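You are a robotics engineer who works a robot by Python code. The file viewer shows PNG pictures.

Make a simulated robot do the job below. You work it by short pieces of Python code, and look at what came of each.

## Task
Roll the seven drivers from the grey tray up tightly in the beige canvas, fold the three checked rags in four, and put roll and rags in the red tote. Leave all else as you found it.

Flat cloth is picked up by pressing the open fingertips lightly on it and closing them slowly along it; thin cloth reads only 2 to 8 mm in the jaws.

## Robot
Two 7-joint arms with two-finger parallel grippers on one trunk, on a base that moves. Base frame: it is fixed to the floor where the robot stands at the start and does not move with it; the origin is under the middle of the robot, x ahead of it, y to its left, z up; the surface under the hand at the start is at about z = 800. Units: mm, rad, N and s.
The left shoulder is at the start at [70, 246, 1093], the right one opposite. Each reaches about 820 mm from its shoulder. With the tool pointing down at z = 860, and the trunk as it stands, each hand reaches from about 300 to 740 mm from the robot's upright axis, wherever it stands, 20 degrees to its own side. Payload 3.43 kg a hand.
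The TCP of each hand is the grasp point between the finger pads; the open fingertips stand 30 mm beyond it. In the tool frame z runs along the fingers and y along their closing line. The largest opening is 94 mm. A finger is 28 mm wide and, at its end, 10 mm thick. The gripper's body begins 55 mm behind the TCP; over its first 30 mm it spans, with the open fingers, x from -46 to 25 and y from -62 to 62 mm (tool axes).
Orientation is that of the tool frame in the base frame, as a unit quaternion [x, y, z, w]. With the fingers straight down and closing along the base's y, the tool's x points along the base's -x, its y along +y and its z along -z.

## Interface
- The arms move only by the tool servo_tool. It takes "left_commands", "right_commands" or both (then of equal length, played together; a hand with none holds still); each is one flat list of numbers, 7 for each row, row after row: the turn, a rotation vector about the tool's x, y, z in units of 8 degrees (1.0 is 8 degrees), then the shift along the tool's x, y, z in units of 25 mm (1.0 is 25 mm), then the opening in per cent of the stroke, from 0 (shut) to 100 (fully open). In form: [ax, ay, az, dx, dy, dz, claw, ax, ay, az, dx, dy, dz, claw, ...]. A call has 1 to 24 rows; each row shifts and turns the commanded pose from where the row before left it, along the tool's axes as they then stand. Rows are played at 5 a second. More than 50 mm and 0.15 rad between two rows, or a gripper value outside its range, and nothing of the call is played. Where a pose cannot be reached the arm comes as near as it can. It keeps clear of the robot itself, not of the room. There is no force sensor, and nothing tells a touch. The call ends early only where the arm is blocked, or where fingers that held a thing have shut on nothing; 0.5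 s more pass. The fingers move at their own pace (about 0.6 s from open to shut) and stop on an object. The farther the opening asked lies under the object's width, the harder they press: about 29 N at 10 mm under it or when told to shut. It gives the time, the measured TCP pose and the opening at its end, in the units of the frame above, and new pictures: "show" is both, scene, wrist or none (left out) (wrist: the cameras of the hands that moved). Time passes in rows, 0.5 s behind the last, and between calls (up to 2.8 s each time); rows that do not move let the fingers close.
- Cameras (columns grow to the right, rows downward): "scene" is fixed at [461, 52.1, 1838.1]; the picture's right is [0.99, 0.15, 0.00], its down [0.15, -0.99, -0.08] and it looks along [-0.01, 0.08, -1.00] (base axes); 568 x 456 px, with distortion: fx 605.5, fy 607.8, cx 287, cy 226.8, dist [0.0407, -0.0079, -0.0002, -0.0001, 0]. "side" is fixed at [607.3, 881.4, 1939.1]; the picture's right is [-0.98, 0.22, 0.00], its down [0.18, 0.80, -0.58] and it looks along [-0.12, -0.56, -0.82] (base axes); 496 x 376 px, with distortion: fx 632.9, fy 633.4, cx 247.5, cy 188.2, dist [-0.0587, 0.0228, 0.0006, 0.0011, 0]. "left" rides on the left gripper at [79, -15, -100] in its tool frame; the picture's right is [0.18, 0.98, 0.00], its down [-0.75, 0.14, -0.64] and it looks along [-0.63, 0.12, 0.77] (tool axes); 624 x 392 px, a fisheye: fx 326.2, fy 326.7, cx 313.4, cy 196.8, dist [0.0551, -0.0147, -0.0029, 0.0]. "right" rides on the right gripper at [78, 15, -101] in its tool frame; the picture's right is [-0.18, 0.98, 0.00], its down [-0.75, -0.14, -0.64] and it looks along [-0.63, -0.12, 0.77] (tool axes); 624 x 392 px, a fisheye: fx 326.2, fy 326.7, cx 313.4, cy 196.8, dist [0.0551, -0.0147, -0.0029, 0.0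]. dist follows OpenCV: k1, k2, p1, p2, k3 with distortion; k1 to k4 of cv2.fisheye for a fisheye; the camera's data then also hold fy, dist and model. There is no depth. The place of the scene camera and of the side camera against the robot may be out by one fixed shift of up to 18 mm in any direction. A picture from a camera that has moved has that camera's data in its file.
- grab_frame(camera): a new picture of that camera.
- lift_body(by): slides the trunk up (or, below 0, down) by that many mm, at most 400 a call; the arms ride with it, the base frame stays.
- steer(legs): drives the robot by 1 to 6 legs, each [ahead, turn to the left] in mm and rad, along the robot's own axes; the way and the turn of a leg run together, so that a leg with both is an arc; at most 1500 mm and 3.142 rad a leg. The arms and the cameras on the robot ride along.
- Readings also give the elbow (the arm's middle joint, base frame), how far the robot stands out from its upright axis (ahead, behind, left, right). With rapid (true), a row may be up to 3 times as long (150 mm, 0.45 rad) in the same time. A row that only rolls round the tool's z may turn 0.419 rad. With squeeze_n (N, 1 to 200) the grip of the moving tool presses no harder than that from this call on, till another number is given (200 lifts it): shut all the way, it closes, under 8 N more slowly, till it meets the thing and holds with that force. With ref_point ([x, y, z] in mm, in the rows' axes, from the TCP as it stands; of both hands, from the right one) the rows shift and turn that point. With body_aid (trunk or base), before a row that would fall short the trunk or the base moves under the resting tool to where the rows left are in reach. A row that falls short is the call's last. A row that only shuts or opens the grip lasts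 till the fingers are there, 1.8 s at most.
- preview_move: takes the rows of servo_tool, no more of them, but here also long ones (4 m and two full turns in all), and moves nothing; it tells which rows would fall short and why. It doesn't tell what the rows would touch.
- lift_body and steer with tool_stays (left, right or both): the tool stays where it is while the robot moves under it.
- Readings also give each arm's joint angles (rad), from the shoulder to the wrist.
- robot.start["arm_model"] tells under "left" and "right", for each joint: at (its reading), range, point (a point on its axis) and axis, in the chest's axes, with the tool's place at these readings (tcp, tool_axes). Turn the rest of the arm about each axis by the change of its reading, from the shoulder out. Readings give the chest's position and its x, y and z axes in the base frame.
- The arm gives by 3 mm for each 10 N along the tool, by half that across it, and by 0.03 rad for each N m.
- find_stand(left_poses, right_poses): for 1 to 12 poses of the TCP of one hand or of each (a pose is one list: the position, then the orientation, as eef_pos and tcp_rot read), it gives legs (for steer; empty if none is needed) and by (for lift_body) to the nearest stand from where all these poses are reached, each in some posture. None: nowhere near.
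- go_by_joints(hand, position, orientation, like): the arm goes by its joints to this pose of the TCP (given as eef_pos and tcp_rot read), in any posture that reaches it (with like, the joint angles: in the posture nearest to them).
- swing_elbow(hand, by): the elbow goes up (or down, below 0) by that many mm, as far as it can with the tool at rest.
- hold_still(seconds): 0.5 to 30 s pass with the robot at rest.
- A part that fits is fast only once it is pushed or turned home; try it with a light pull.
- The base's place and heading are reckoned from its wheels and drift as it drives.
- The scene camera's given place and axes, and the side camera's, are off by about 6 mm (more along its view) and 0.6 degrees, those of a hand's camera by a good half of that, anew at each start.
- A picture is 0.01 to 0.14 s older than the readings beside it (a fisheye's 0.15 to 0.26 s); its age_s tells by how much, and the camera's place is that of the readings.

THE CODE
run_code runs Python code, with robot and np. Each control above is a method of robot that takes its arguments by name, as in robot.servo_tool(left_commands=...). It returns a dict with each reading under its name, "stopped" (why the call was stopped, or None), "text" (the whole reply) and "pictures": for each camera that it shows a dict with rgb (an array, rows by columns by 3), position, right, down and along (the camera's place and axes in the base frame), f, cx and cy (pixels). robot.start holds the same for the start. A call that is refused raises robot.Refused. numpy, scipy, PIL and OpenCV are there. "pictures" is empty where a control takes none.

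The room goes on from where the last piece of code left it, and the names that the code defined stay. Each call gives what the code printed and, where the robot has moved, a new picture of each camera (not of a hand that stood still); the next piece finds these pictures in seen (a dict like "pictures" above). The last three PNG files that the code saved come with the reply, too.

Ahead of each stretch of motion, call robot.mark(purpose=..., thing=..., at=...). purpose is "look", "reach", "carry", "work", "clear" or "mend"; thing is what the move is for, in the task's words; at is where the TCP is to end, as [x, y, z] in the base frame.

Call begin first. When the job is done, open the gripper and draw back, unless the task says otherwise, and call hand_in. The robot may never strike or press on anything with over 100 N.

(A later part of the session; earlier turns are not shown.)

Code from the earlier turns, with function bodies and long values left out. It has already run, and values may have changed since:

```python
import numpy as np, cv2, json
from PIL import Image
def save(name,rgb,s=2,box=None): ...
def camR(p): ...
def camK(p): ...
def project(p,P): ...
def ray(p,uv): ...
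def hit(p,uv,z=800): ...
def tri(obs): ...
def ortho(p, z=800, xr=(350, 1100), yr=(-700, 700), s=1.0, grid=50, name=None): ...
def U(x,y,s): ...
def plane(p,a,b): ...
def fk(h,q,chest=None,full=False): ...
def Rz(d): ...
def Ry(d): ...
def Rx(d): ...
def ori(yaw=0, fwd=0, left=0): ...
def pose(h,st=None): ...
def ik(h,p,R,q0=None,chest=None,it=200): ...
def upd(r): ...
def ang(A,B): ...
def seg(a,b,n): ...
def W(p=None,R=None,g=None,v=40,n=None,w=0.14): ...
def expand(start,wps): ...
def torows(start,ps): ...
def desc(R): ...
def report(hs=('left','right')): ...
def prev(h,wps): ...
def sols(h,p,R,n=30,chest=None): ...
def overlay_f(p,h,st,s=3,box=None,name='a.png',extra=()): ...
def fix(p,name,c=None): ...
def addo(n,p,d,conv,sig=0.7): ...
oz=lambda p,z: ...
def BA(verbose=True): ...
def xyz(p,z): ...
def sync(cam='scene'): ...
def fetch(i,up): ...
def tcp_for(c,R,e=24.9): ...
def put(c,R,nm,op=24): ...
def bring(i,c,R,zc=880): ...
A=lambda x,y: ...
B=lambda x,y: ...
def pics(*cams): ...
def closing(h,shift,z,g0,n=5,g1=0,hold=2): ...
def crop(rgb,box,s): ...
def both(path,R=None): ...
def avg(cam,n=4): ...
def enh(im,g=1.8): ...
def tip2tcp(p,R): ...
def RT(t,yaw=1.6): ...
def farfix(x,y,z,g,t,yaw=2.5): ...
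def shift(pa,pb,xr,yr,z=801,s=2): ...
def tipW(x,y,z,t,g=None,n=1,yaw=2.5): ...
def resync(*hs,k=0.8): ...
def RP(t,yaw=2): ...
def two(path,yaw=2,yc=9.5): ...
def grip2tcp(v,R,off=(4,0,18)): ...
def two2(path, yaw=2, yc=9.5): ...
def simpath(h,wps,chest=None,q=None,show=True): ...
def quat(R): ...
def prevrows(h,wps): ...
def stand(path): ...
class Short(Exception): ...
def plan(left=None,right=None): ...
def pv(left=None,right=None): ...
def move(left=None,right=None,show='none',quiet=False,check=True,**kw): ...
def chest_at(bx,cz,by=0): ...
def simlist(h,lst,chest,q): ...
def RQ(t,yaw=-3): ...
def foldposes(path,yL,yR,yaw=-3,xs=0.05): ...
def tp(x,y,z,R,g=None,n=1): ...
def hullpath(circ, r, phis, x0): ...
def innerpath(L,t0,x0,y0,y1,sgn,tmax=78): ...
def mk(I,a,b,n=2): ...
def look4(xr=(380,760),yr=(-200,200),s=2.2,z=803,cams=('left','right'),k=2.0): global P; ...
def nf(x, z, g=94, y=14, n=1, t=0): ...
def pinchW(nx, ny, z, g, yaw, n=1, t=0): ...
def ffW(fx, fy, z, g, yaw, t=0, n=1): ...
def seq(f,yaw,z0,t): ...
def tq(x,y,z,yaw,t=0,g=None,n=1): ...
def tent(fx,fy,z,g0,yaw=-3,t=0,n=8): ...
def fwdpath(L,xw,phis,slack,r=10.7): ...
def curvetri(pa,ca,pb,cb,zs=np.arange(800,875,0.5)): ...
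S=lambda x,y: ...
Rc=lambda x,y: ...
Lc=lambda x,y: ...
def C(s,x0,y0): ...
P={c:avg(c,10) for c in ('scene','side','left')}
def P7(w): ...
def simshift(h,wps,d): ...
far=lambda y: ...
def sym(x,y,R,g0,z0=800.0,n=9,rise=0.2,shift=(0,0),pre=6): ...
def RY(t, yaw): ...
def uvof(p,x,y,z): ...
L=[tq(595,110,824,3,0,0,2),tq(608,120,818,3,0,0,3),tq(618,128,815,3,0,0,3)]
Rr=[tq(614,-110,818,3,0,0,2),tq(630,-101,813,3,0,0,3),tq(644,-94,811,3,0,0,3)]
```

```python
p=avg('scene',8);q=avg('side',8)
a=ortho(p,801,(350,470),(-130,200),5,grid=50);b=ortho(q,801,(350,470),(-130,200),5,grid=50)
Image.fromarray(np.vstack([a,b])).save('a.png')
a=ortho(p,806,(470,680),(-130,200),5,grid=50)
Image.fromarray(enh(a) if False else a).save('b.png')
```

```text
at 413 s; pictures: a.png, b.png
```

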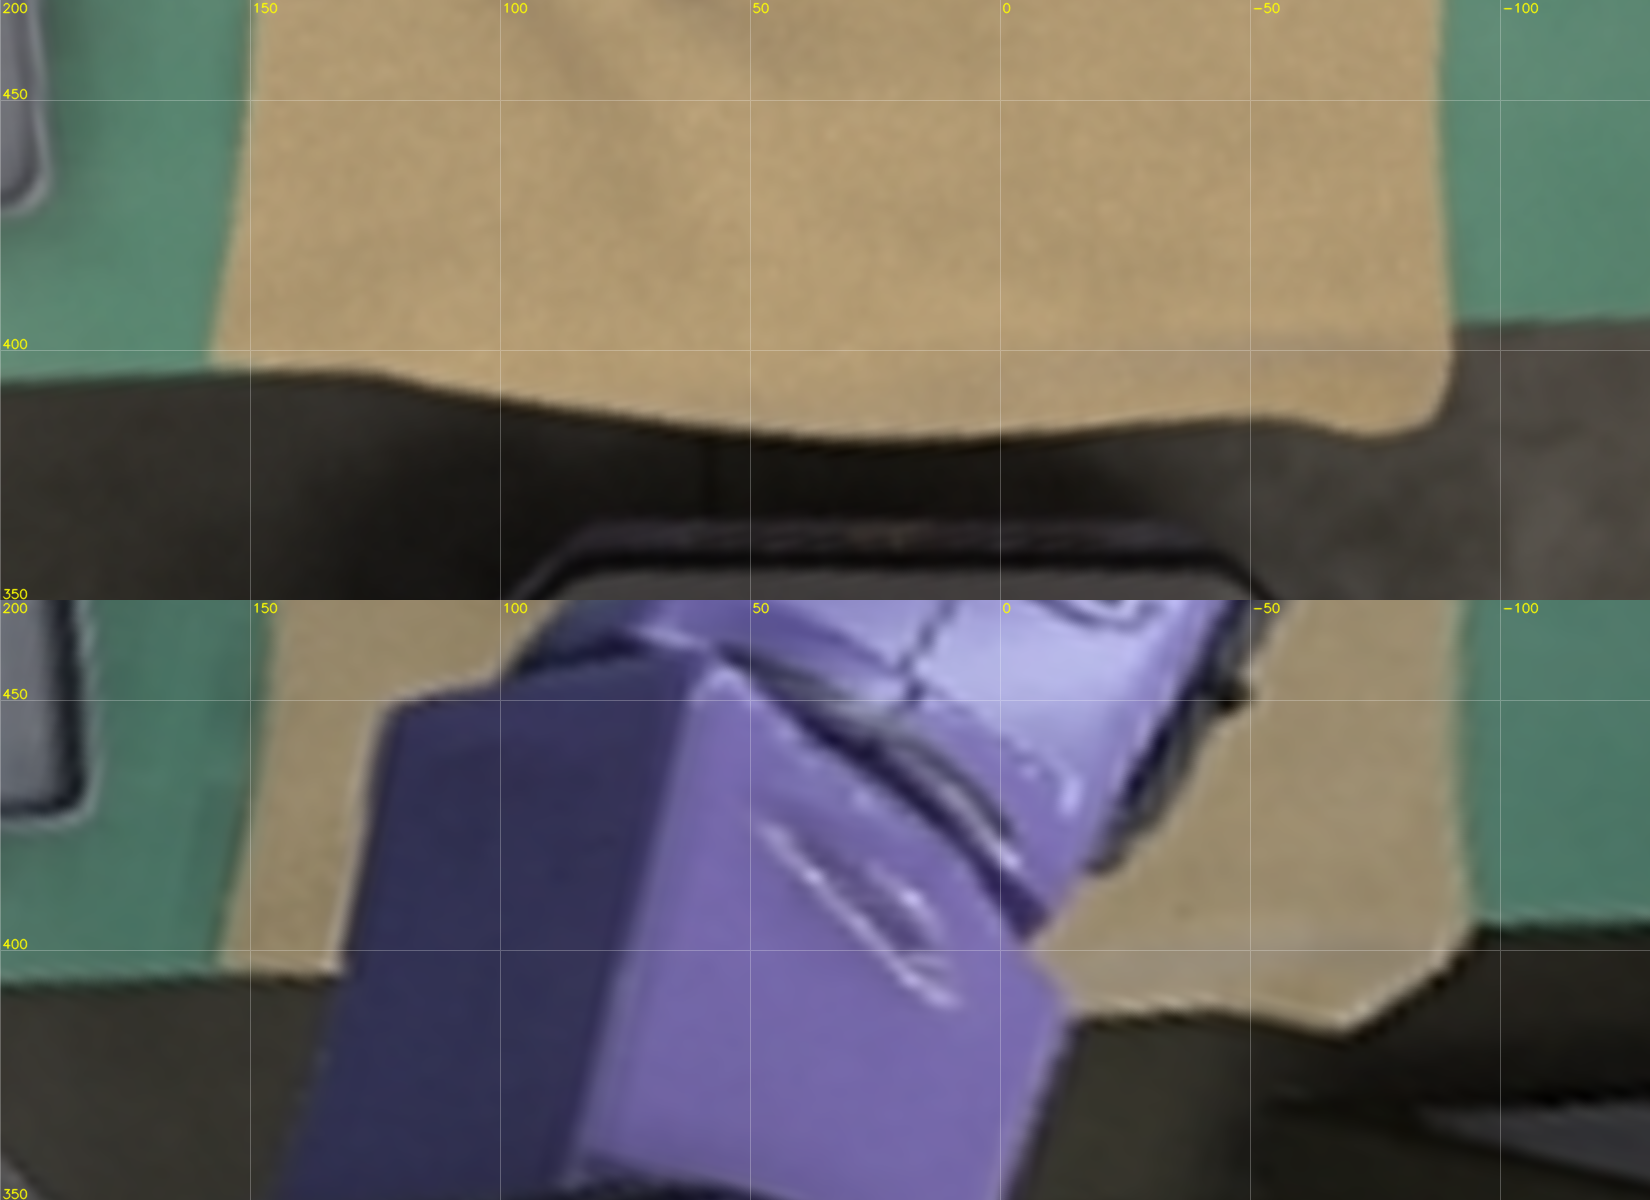

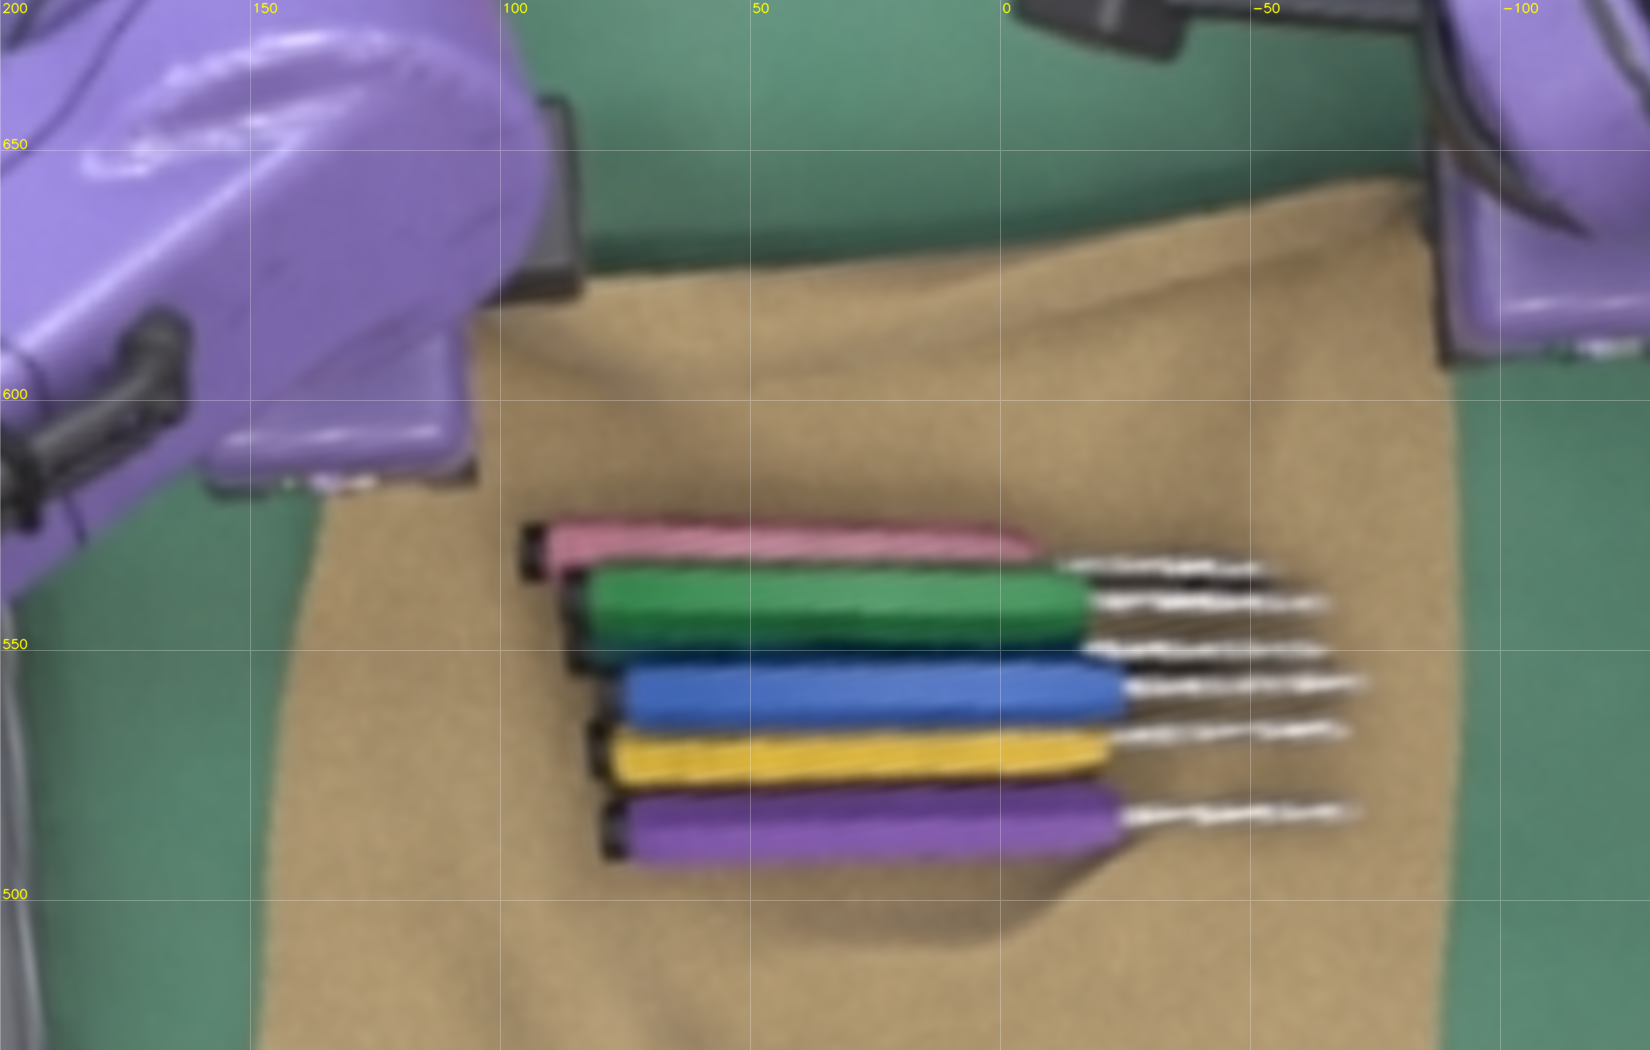

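```python
robot.mark(purpose='mend',thing='beige canvas',at=[645,136,840])
L=[tq(632,133,813,3,0,0,3),tq(645,137,811,3,0,0,3)]
Rr=[tq(648,-94,810,3,0,0,3),tq(652,-94,809,3,0,0,3)]
print(pv(L,Rr))
r=move(left=L,right=Rr)
look4(xr=(340,700),yr=(-200,200),s=2.2,z=803)
```

```text
every row is in reach
rows 6 t 415.1
left pos [644.6 136.  841.9] err [-0.4 -1.   0.9] angerr 0.005 gap 2.1 q [1.333, 0.361, 1.407, 1.052, -1.22, -1.475, -0.37] elbow [387.0, 322.0, 1141.0]
right pos [651.4 -93.9 840. ] err [-0.6  0.1  1. ] angerr 0.007 gap 1.9 q [1.522, 0.157, 0.983, 0.934, 1.56, 1.255, -1.264] elbow [405.0, -266.0, 1181.0]
at 415 s; pictures: scene, right, left, side, a.png, l.png, r.png
```

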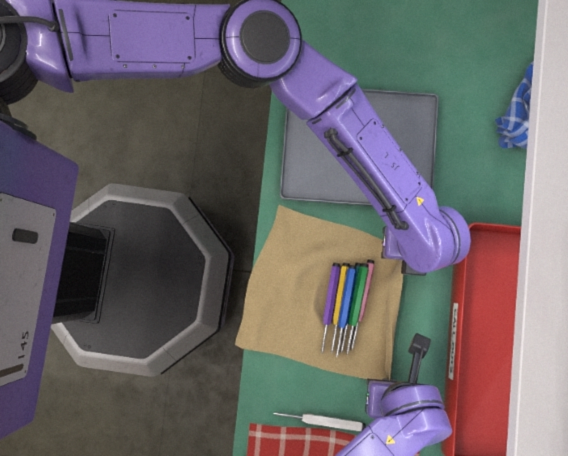

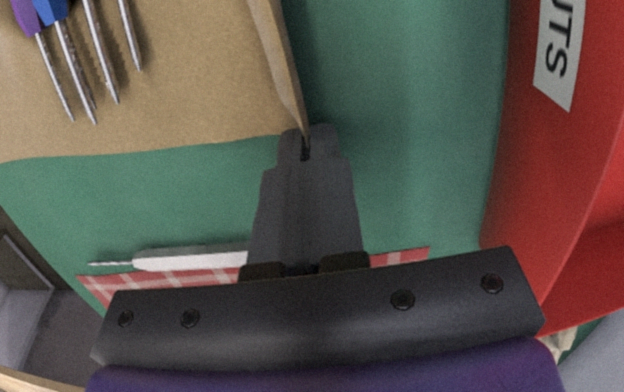

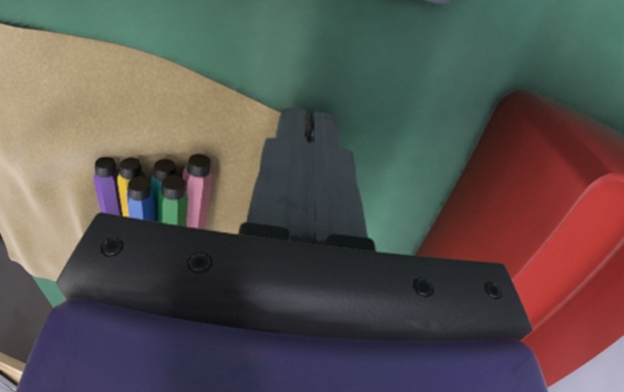

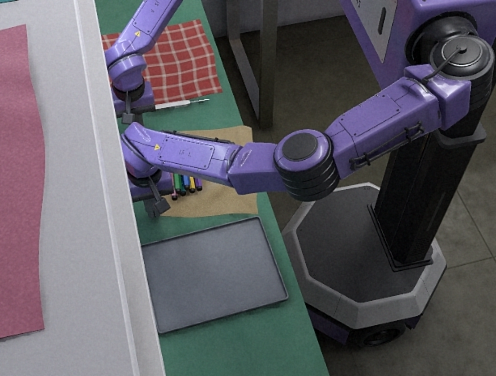

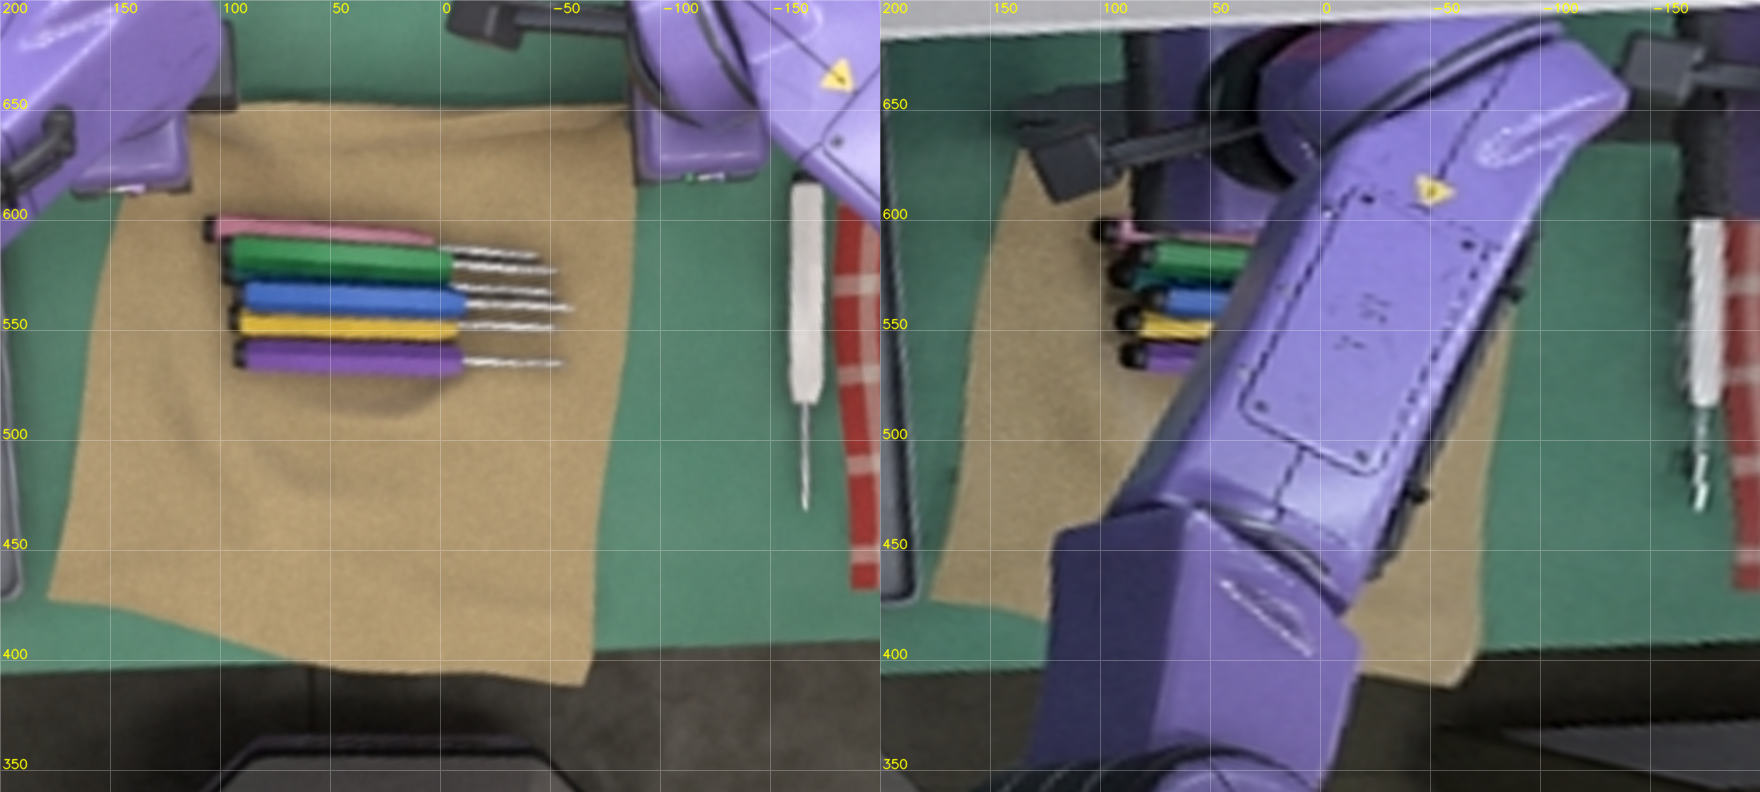

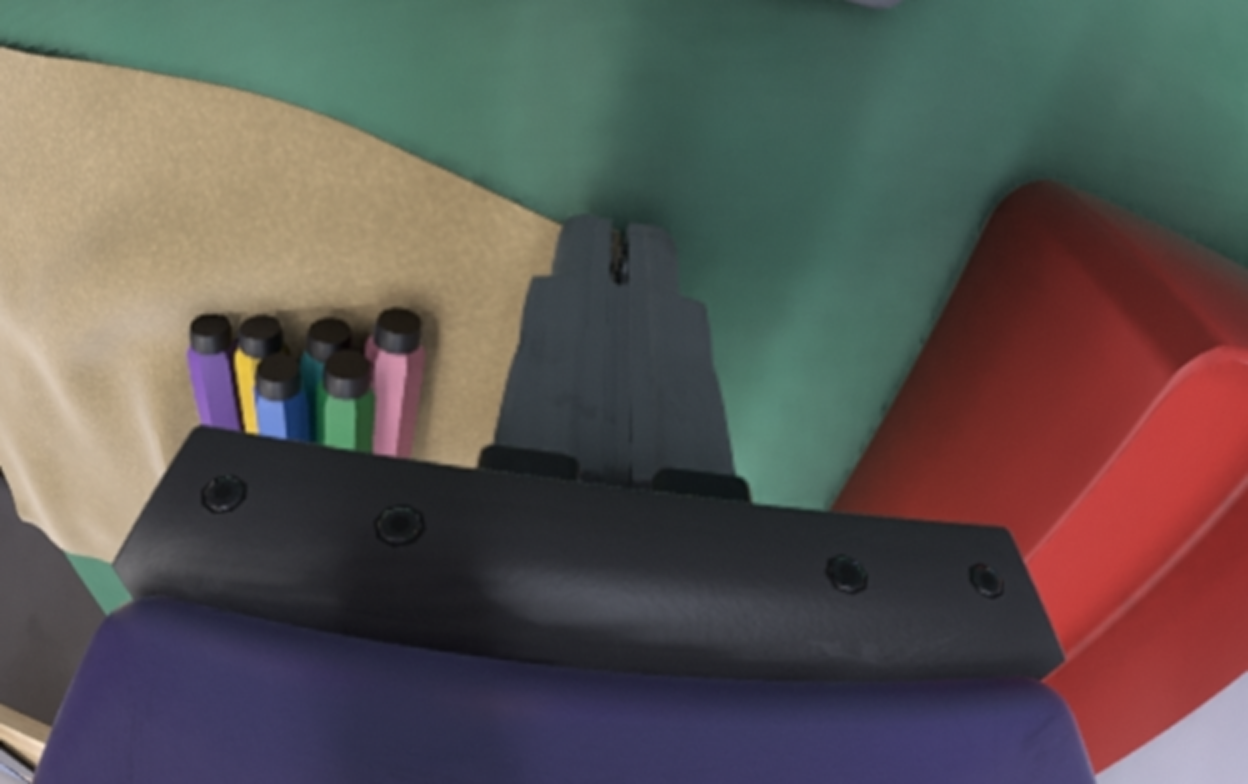

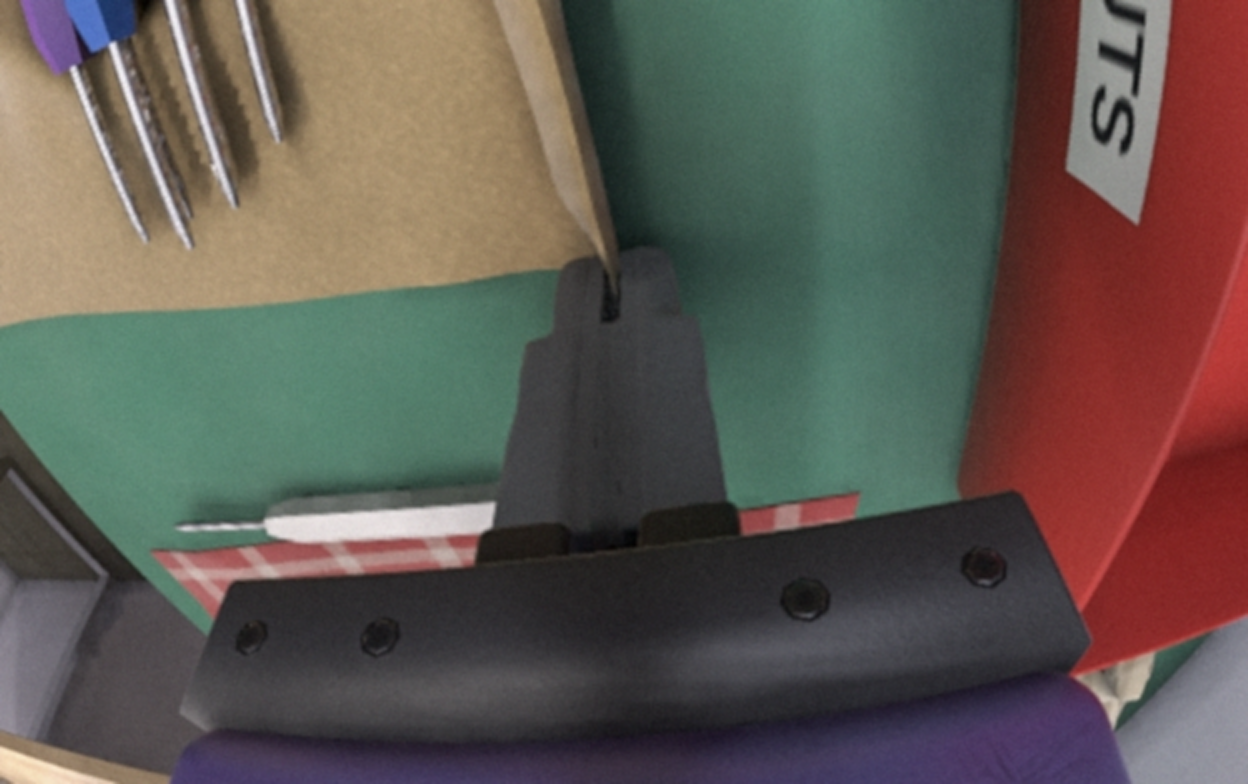

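```python
p=avg('scene',10)
a=ortho(p,808,(480,690),(-130,200),5,grid=0)
g=cv2.cvtColor(a,cv2.COLOR_RGB2GRAY).astype(float)
g=np.clip((g-110)*4,0,255).astype(np.uint8)
Image.fromarray(g).save('b.png')
save('r.png',P['right']['rgb'][0:200,150:420],5)
```

```text
at 415 s; pictures: b.png, r.png
```

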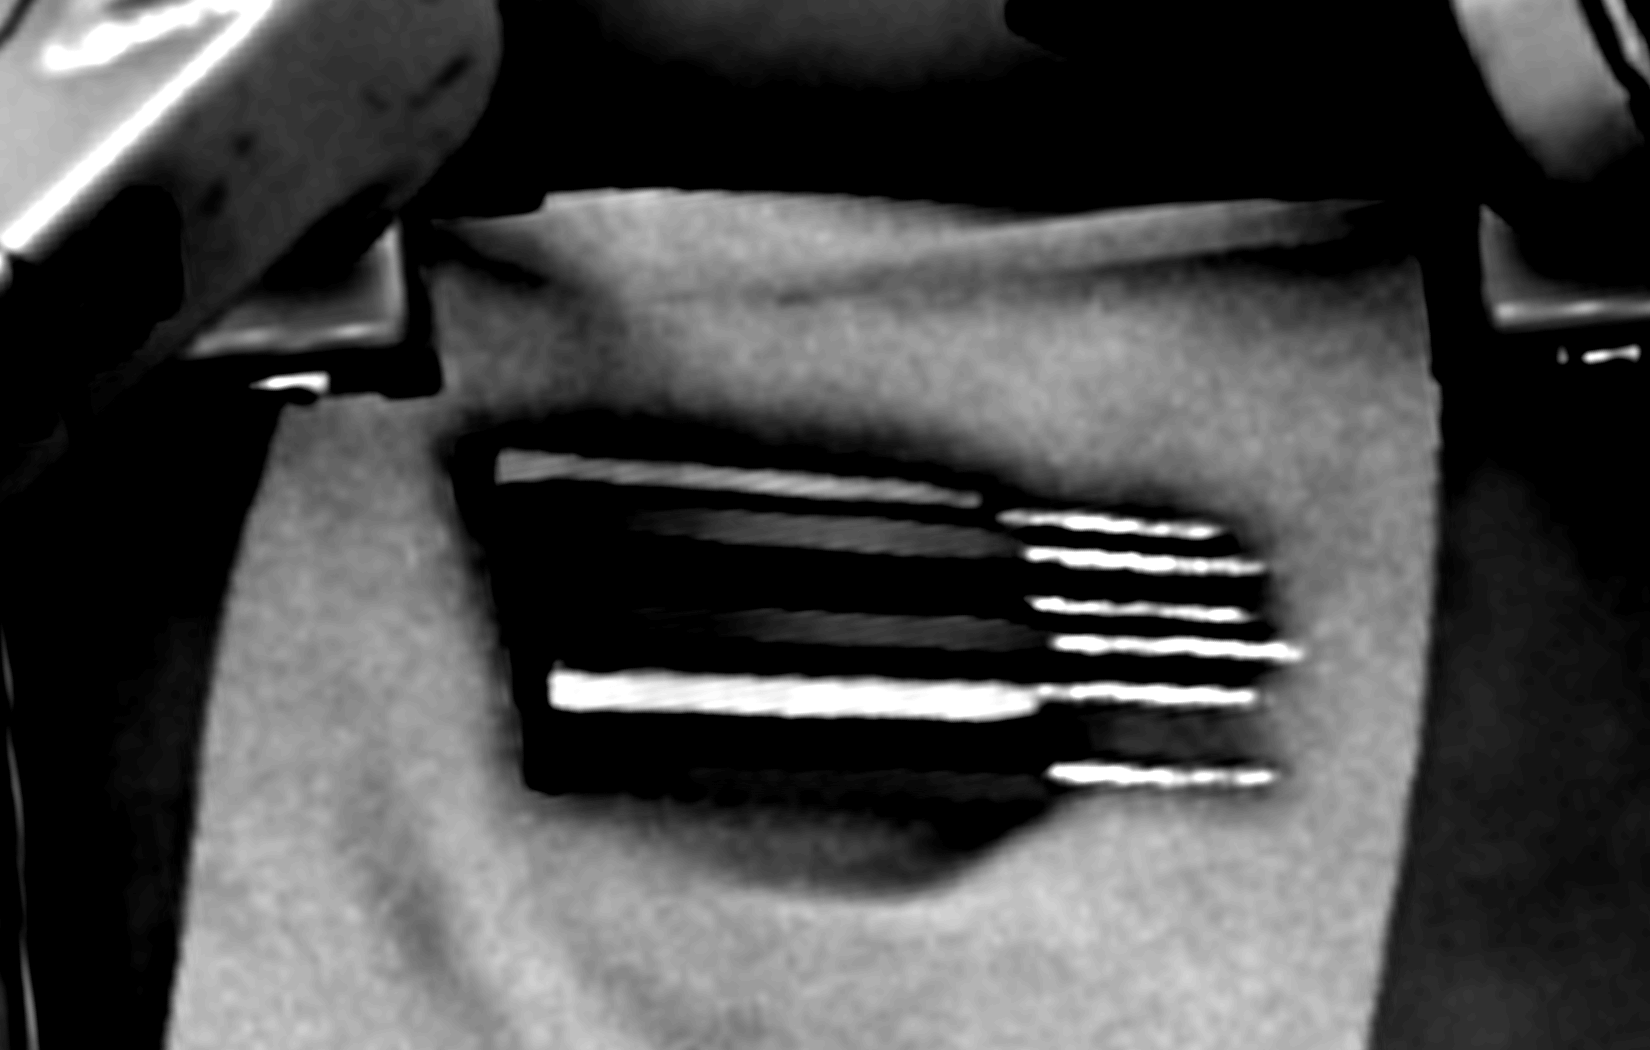

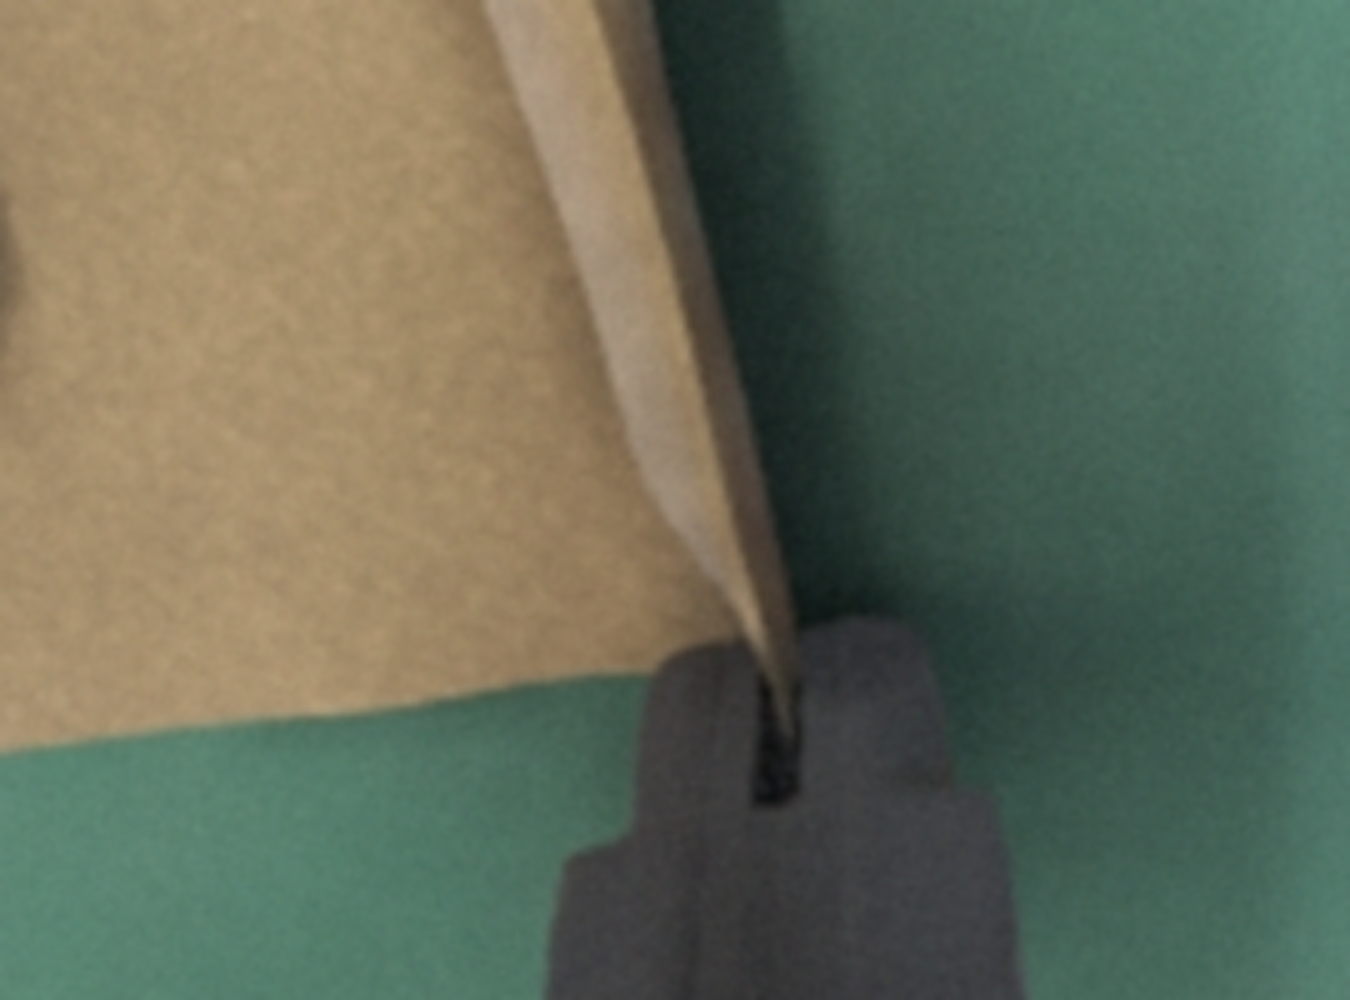

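```python
robot.mark(purpose='mend',thing='beige canvas',at=[645,150,842])
L=[tq(644,143,812,2,0,0,2),tq(643,150,812,1,0,0,3)]
Rr=[tq(655,-95,810,3,0,0,2),tq(659,-96,810,3,0,0,3)]
print(pv(L,Rr))
r=move(left=L,right=Rr)
look4(xr=(340,700),yr=(-200,200),s=2.2,z=803)
```

```text
every row is in reach
rows 5 t 416.9
left pos [643.2 145.3 843. ] err [ 0.2 -4.7  1. ] angerr 0.018 gap 2.1 q [1.335, 0.396, 1.407, 1.079, -1.213, -1.464, -0.419] elbow [384.0, 332.0, 1142.0]
right pos [657.6 -91.9 841.7] err [-1.4  4.1  1.7] angerr 0.011 gap 1.9 q [1.511, 0.14, 0.993, 0.887, 1.573, 1.267, -1.302] elbow [405.0, -261.0, 1178.0]
at 417 s; pictures: scene, right, left, side, a.png, l.png, r.png
```

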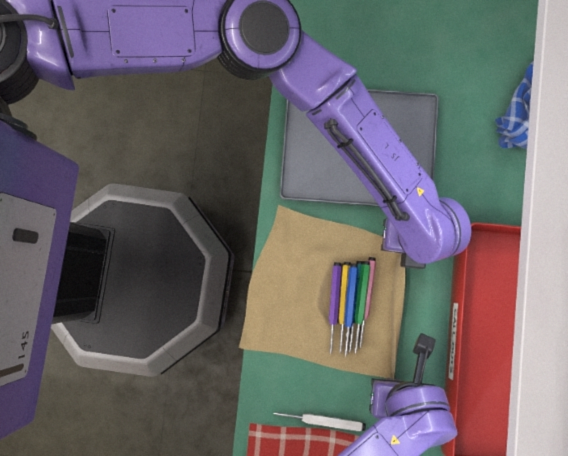

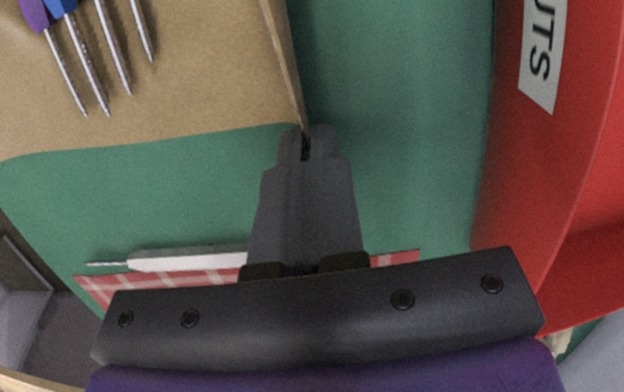

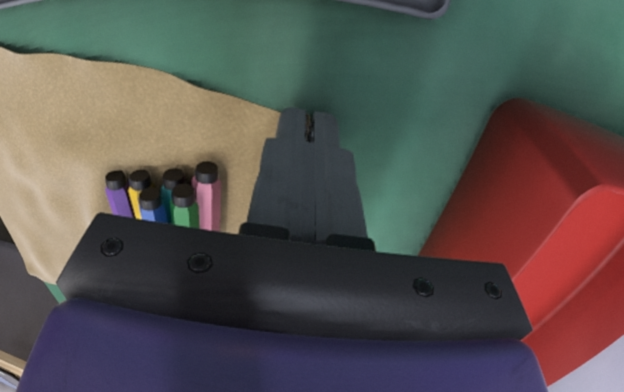

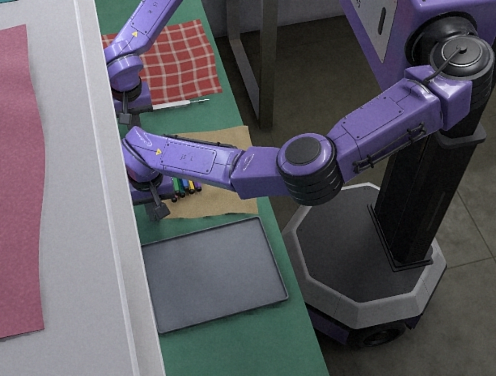

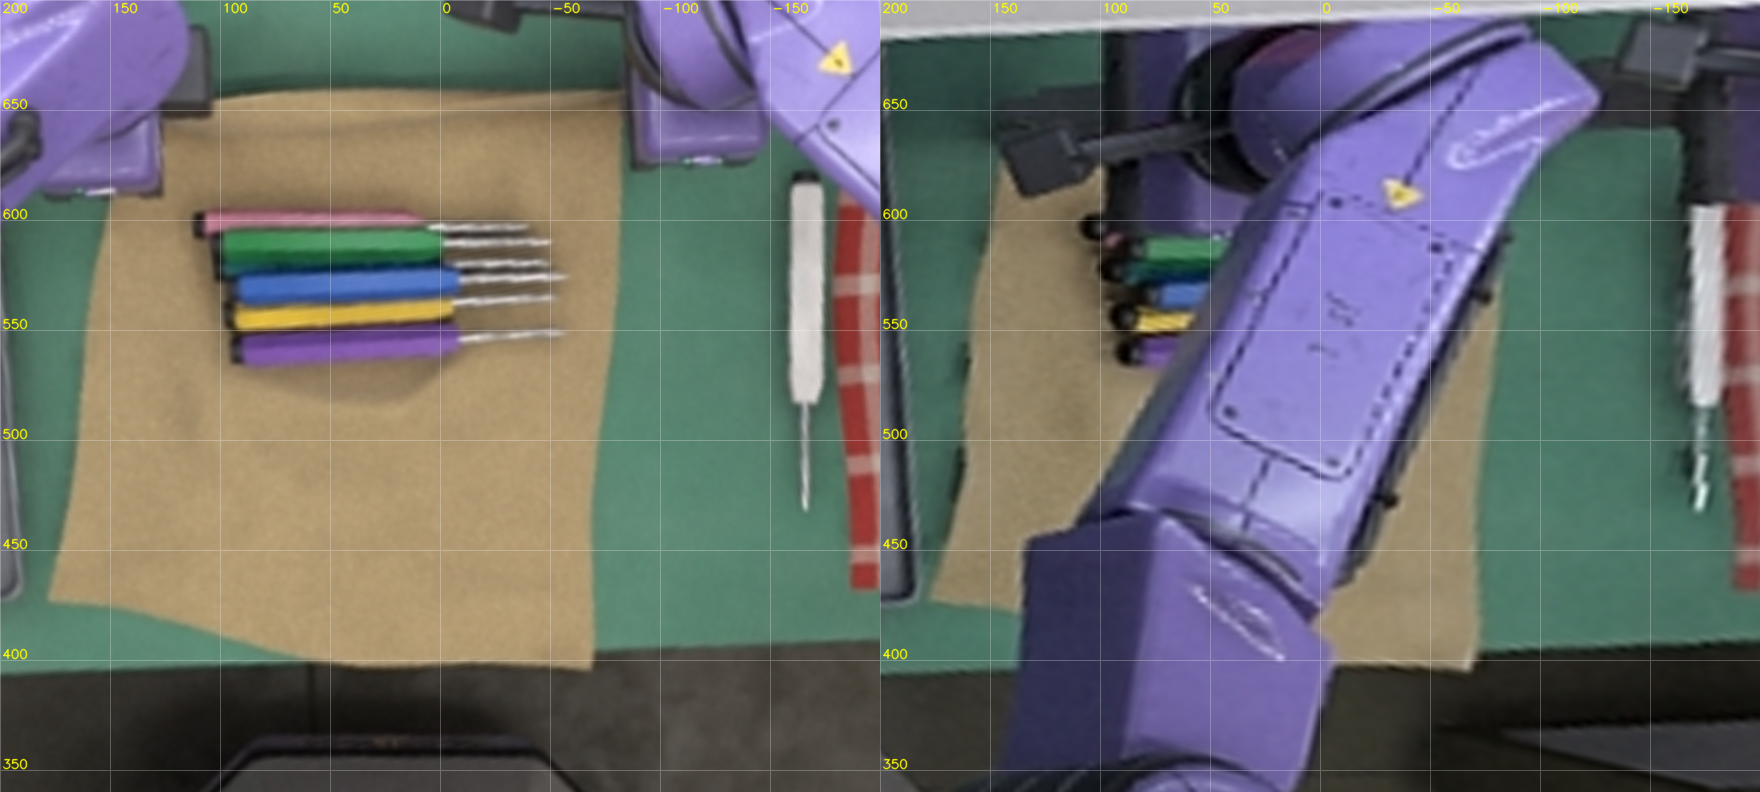

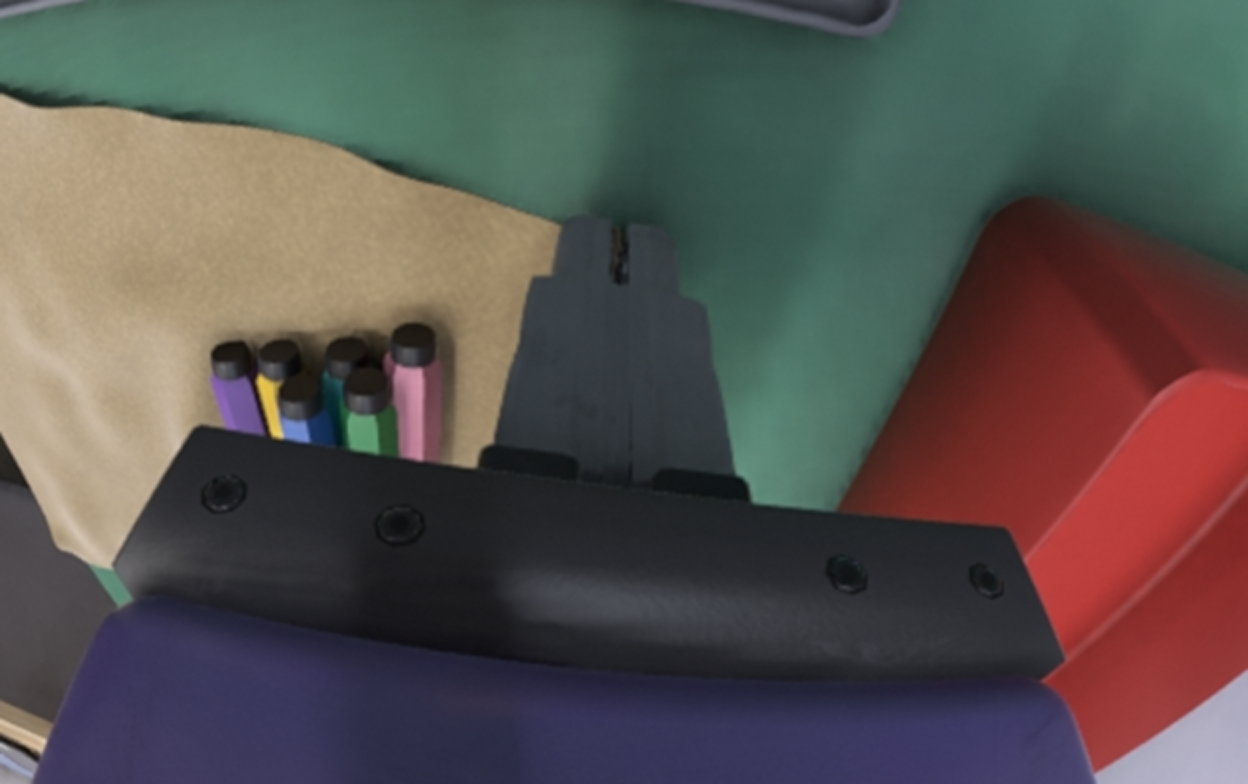

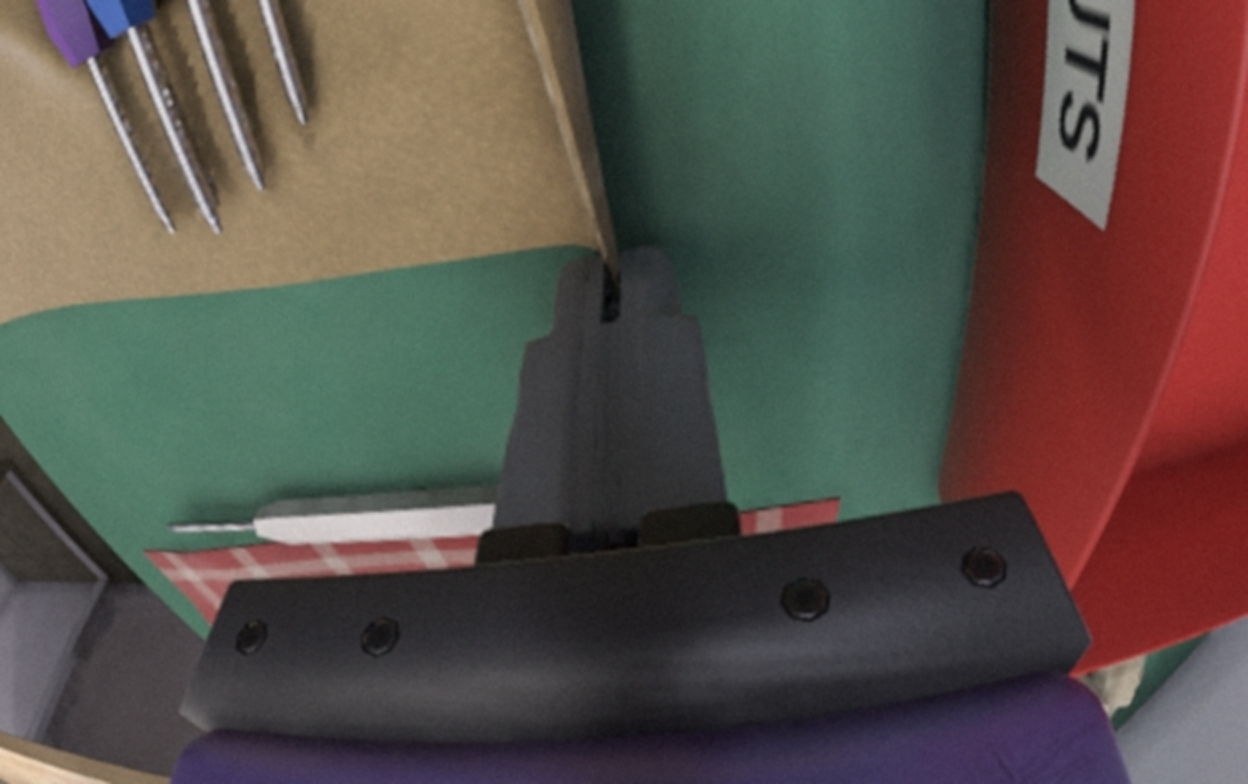

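```python
robot.mark(purpose='clear',thing='beige canvas',at=[670,140,880])
L=[tq(644,143,806,1,2,0,2),pinchW(645,143,805,14,1,2,4),pinchW(655,143,805,18,1,2,8),pinchW(668,143,806,18,1,2,14),pinchW(668,143,835,18,1,3,14)]
Rr=[tq(658,-92,805,3,3,0,2),pinchW(658,-92,804.5,14,3,2,6),pinchW(667,-92,804.5,18,3,2,12),pinchW(678,-92,805,18,3,2,18),pinchW(676,-92,835,18,3,3,18)]
print(pv(L,Rr))
r=move(left=L,right=Rr)
look4(xr=(360,720),yr=(-200,200),s=2.2,z=803)
```

```text
every row is in reach
rows 11 t 419.9
left pos [670.  143.  866.2] err [ 0.5 -0.  -0.1] angerr 0.007 gap 16.3 q [1.401, 0.456, 1.354, 1.237, -1.471, -1.283, -0.307] elbow [382.0, 349.1, 1159.0]
right pos [674.7 -92.  867. ] err [-0.6  0.   0.7] angerr 0.008 gap 18.9 q [1.644, 0.257, 0.932, 1.222, 1.316, 0.96, -0.827] elbow [403.0, -296.0, 1214.0]
at 420 s; pictures: scene, right, left, side, a.png, l.png, r.png
```

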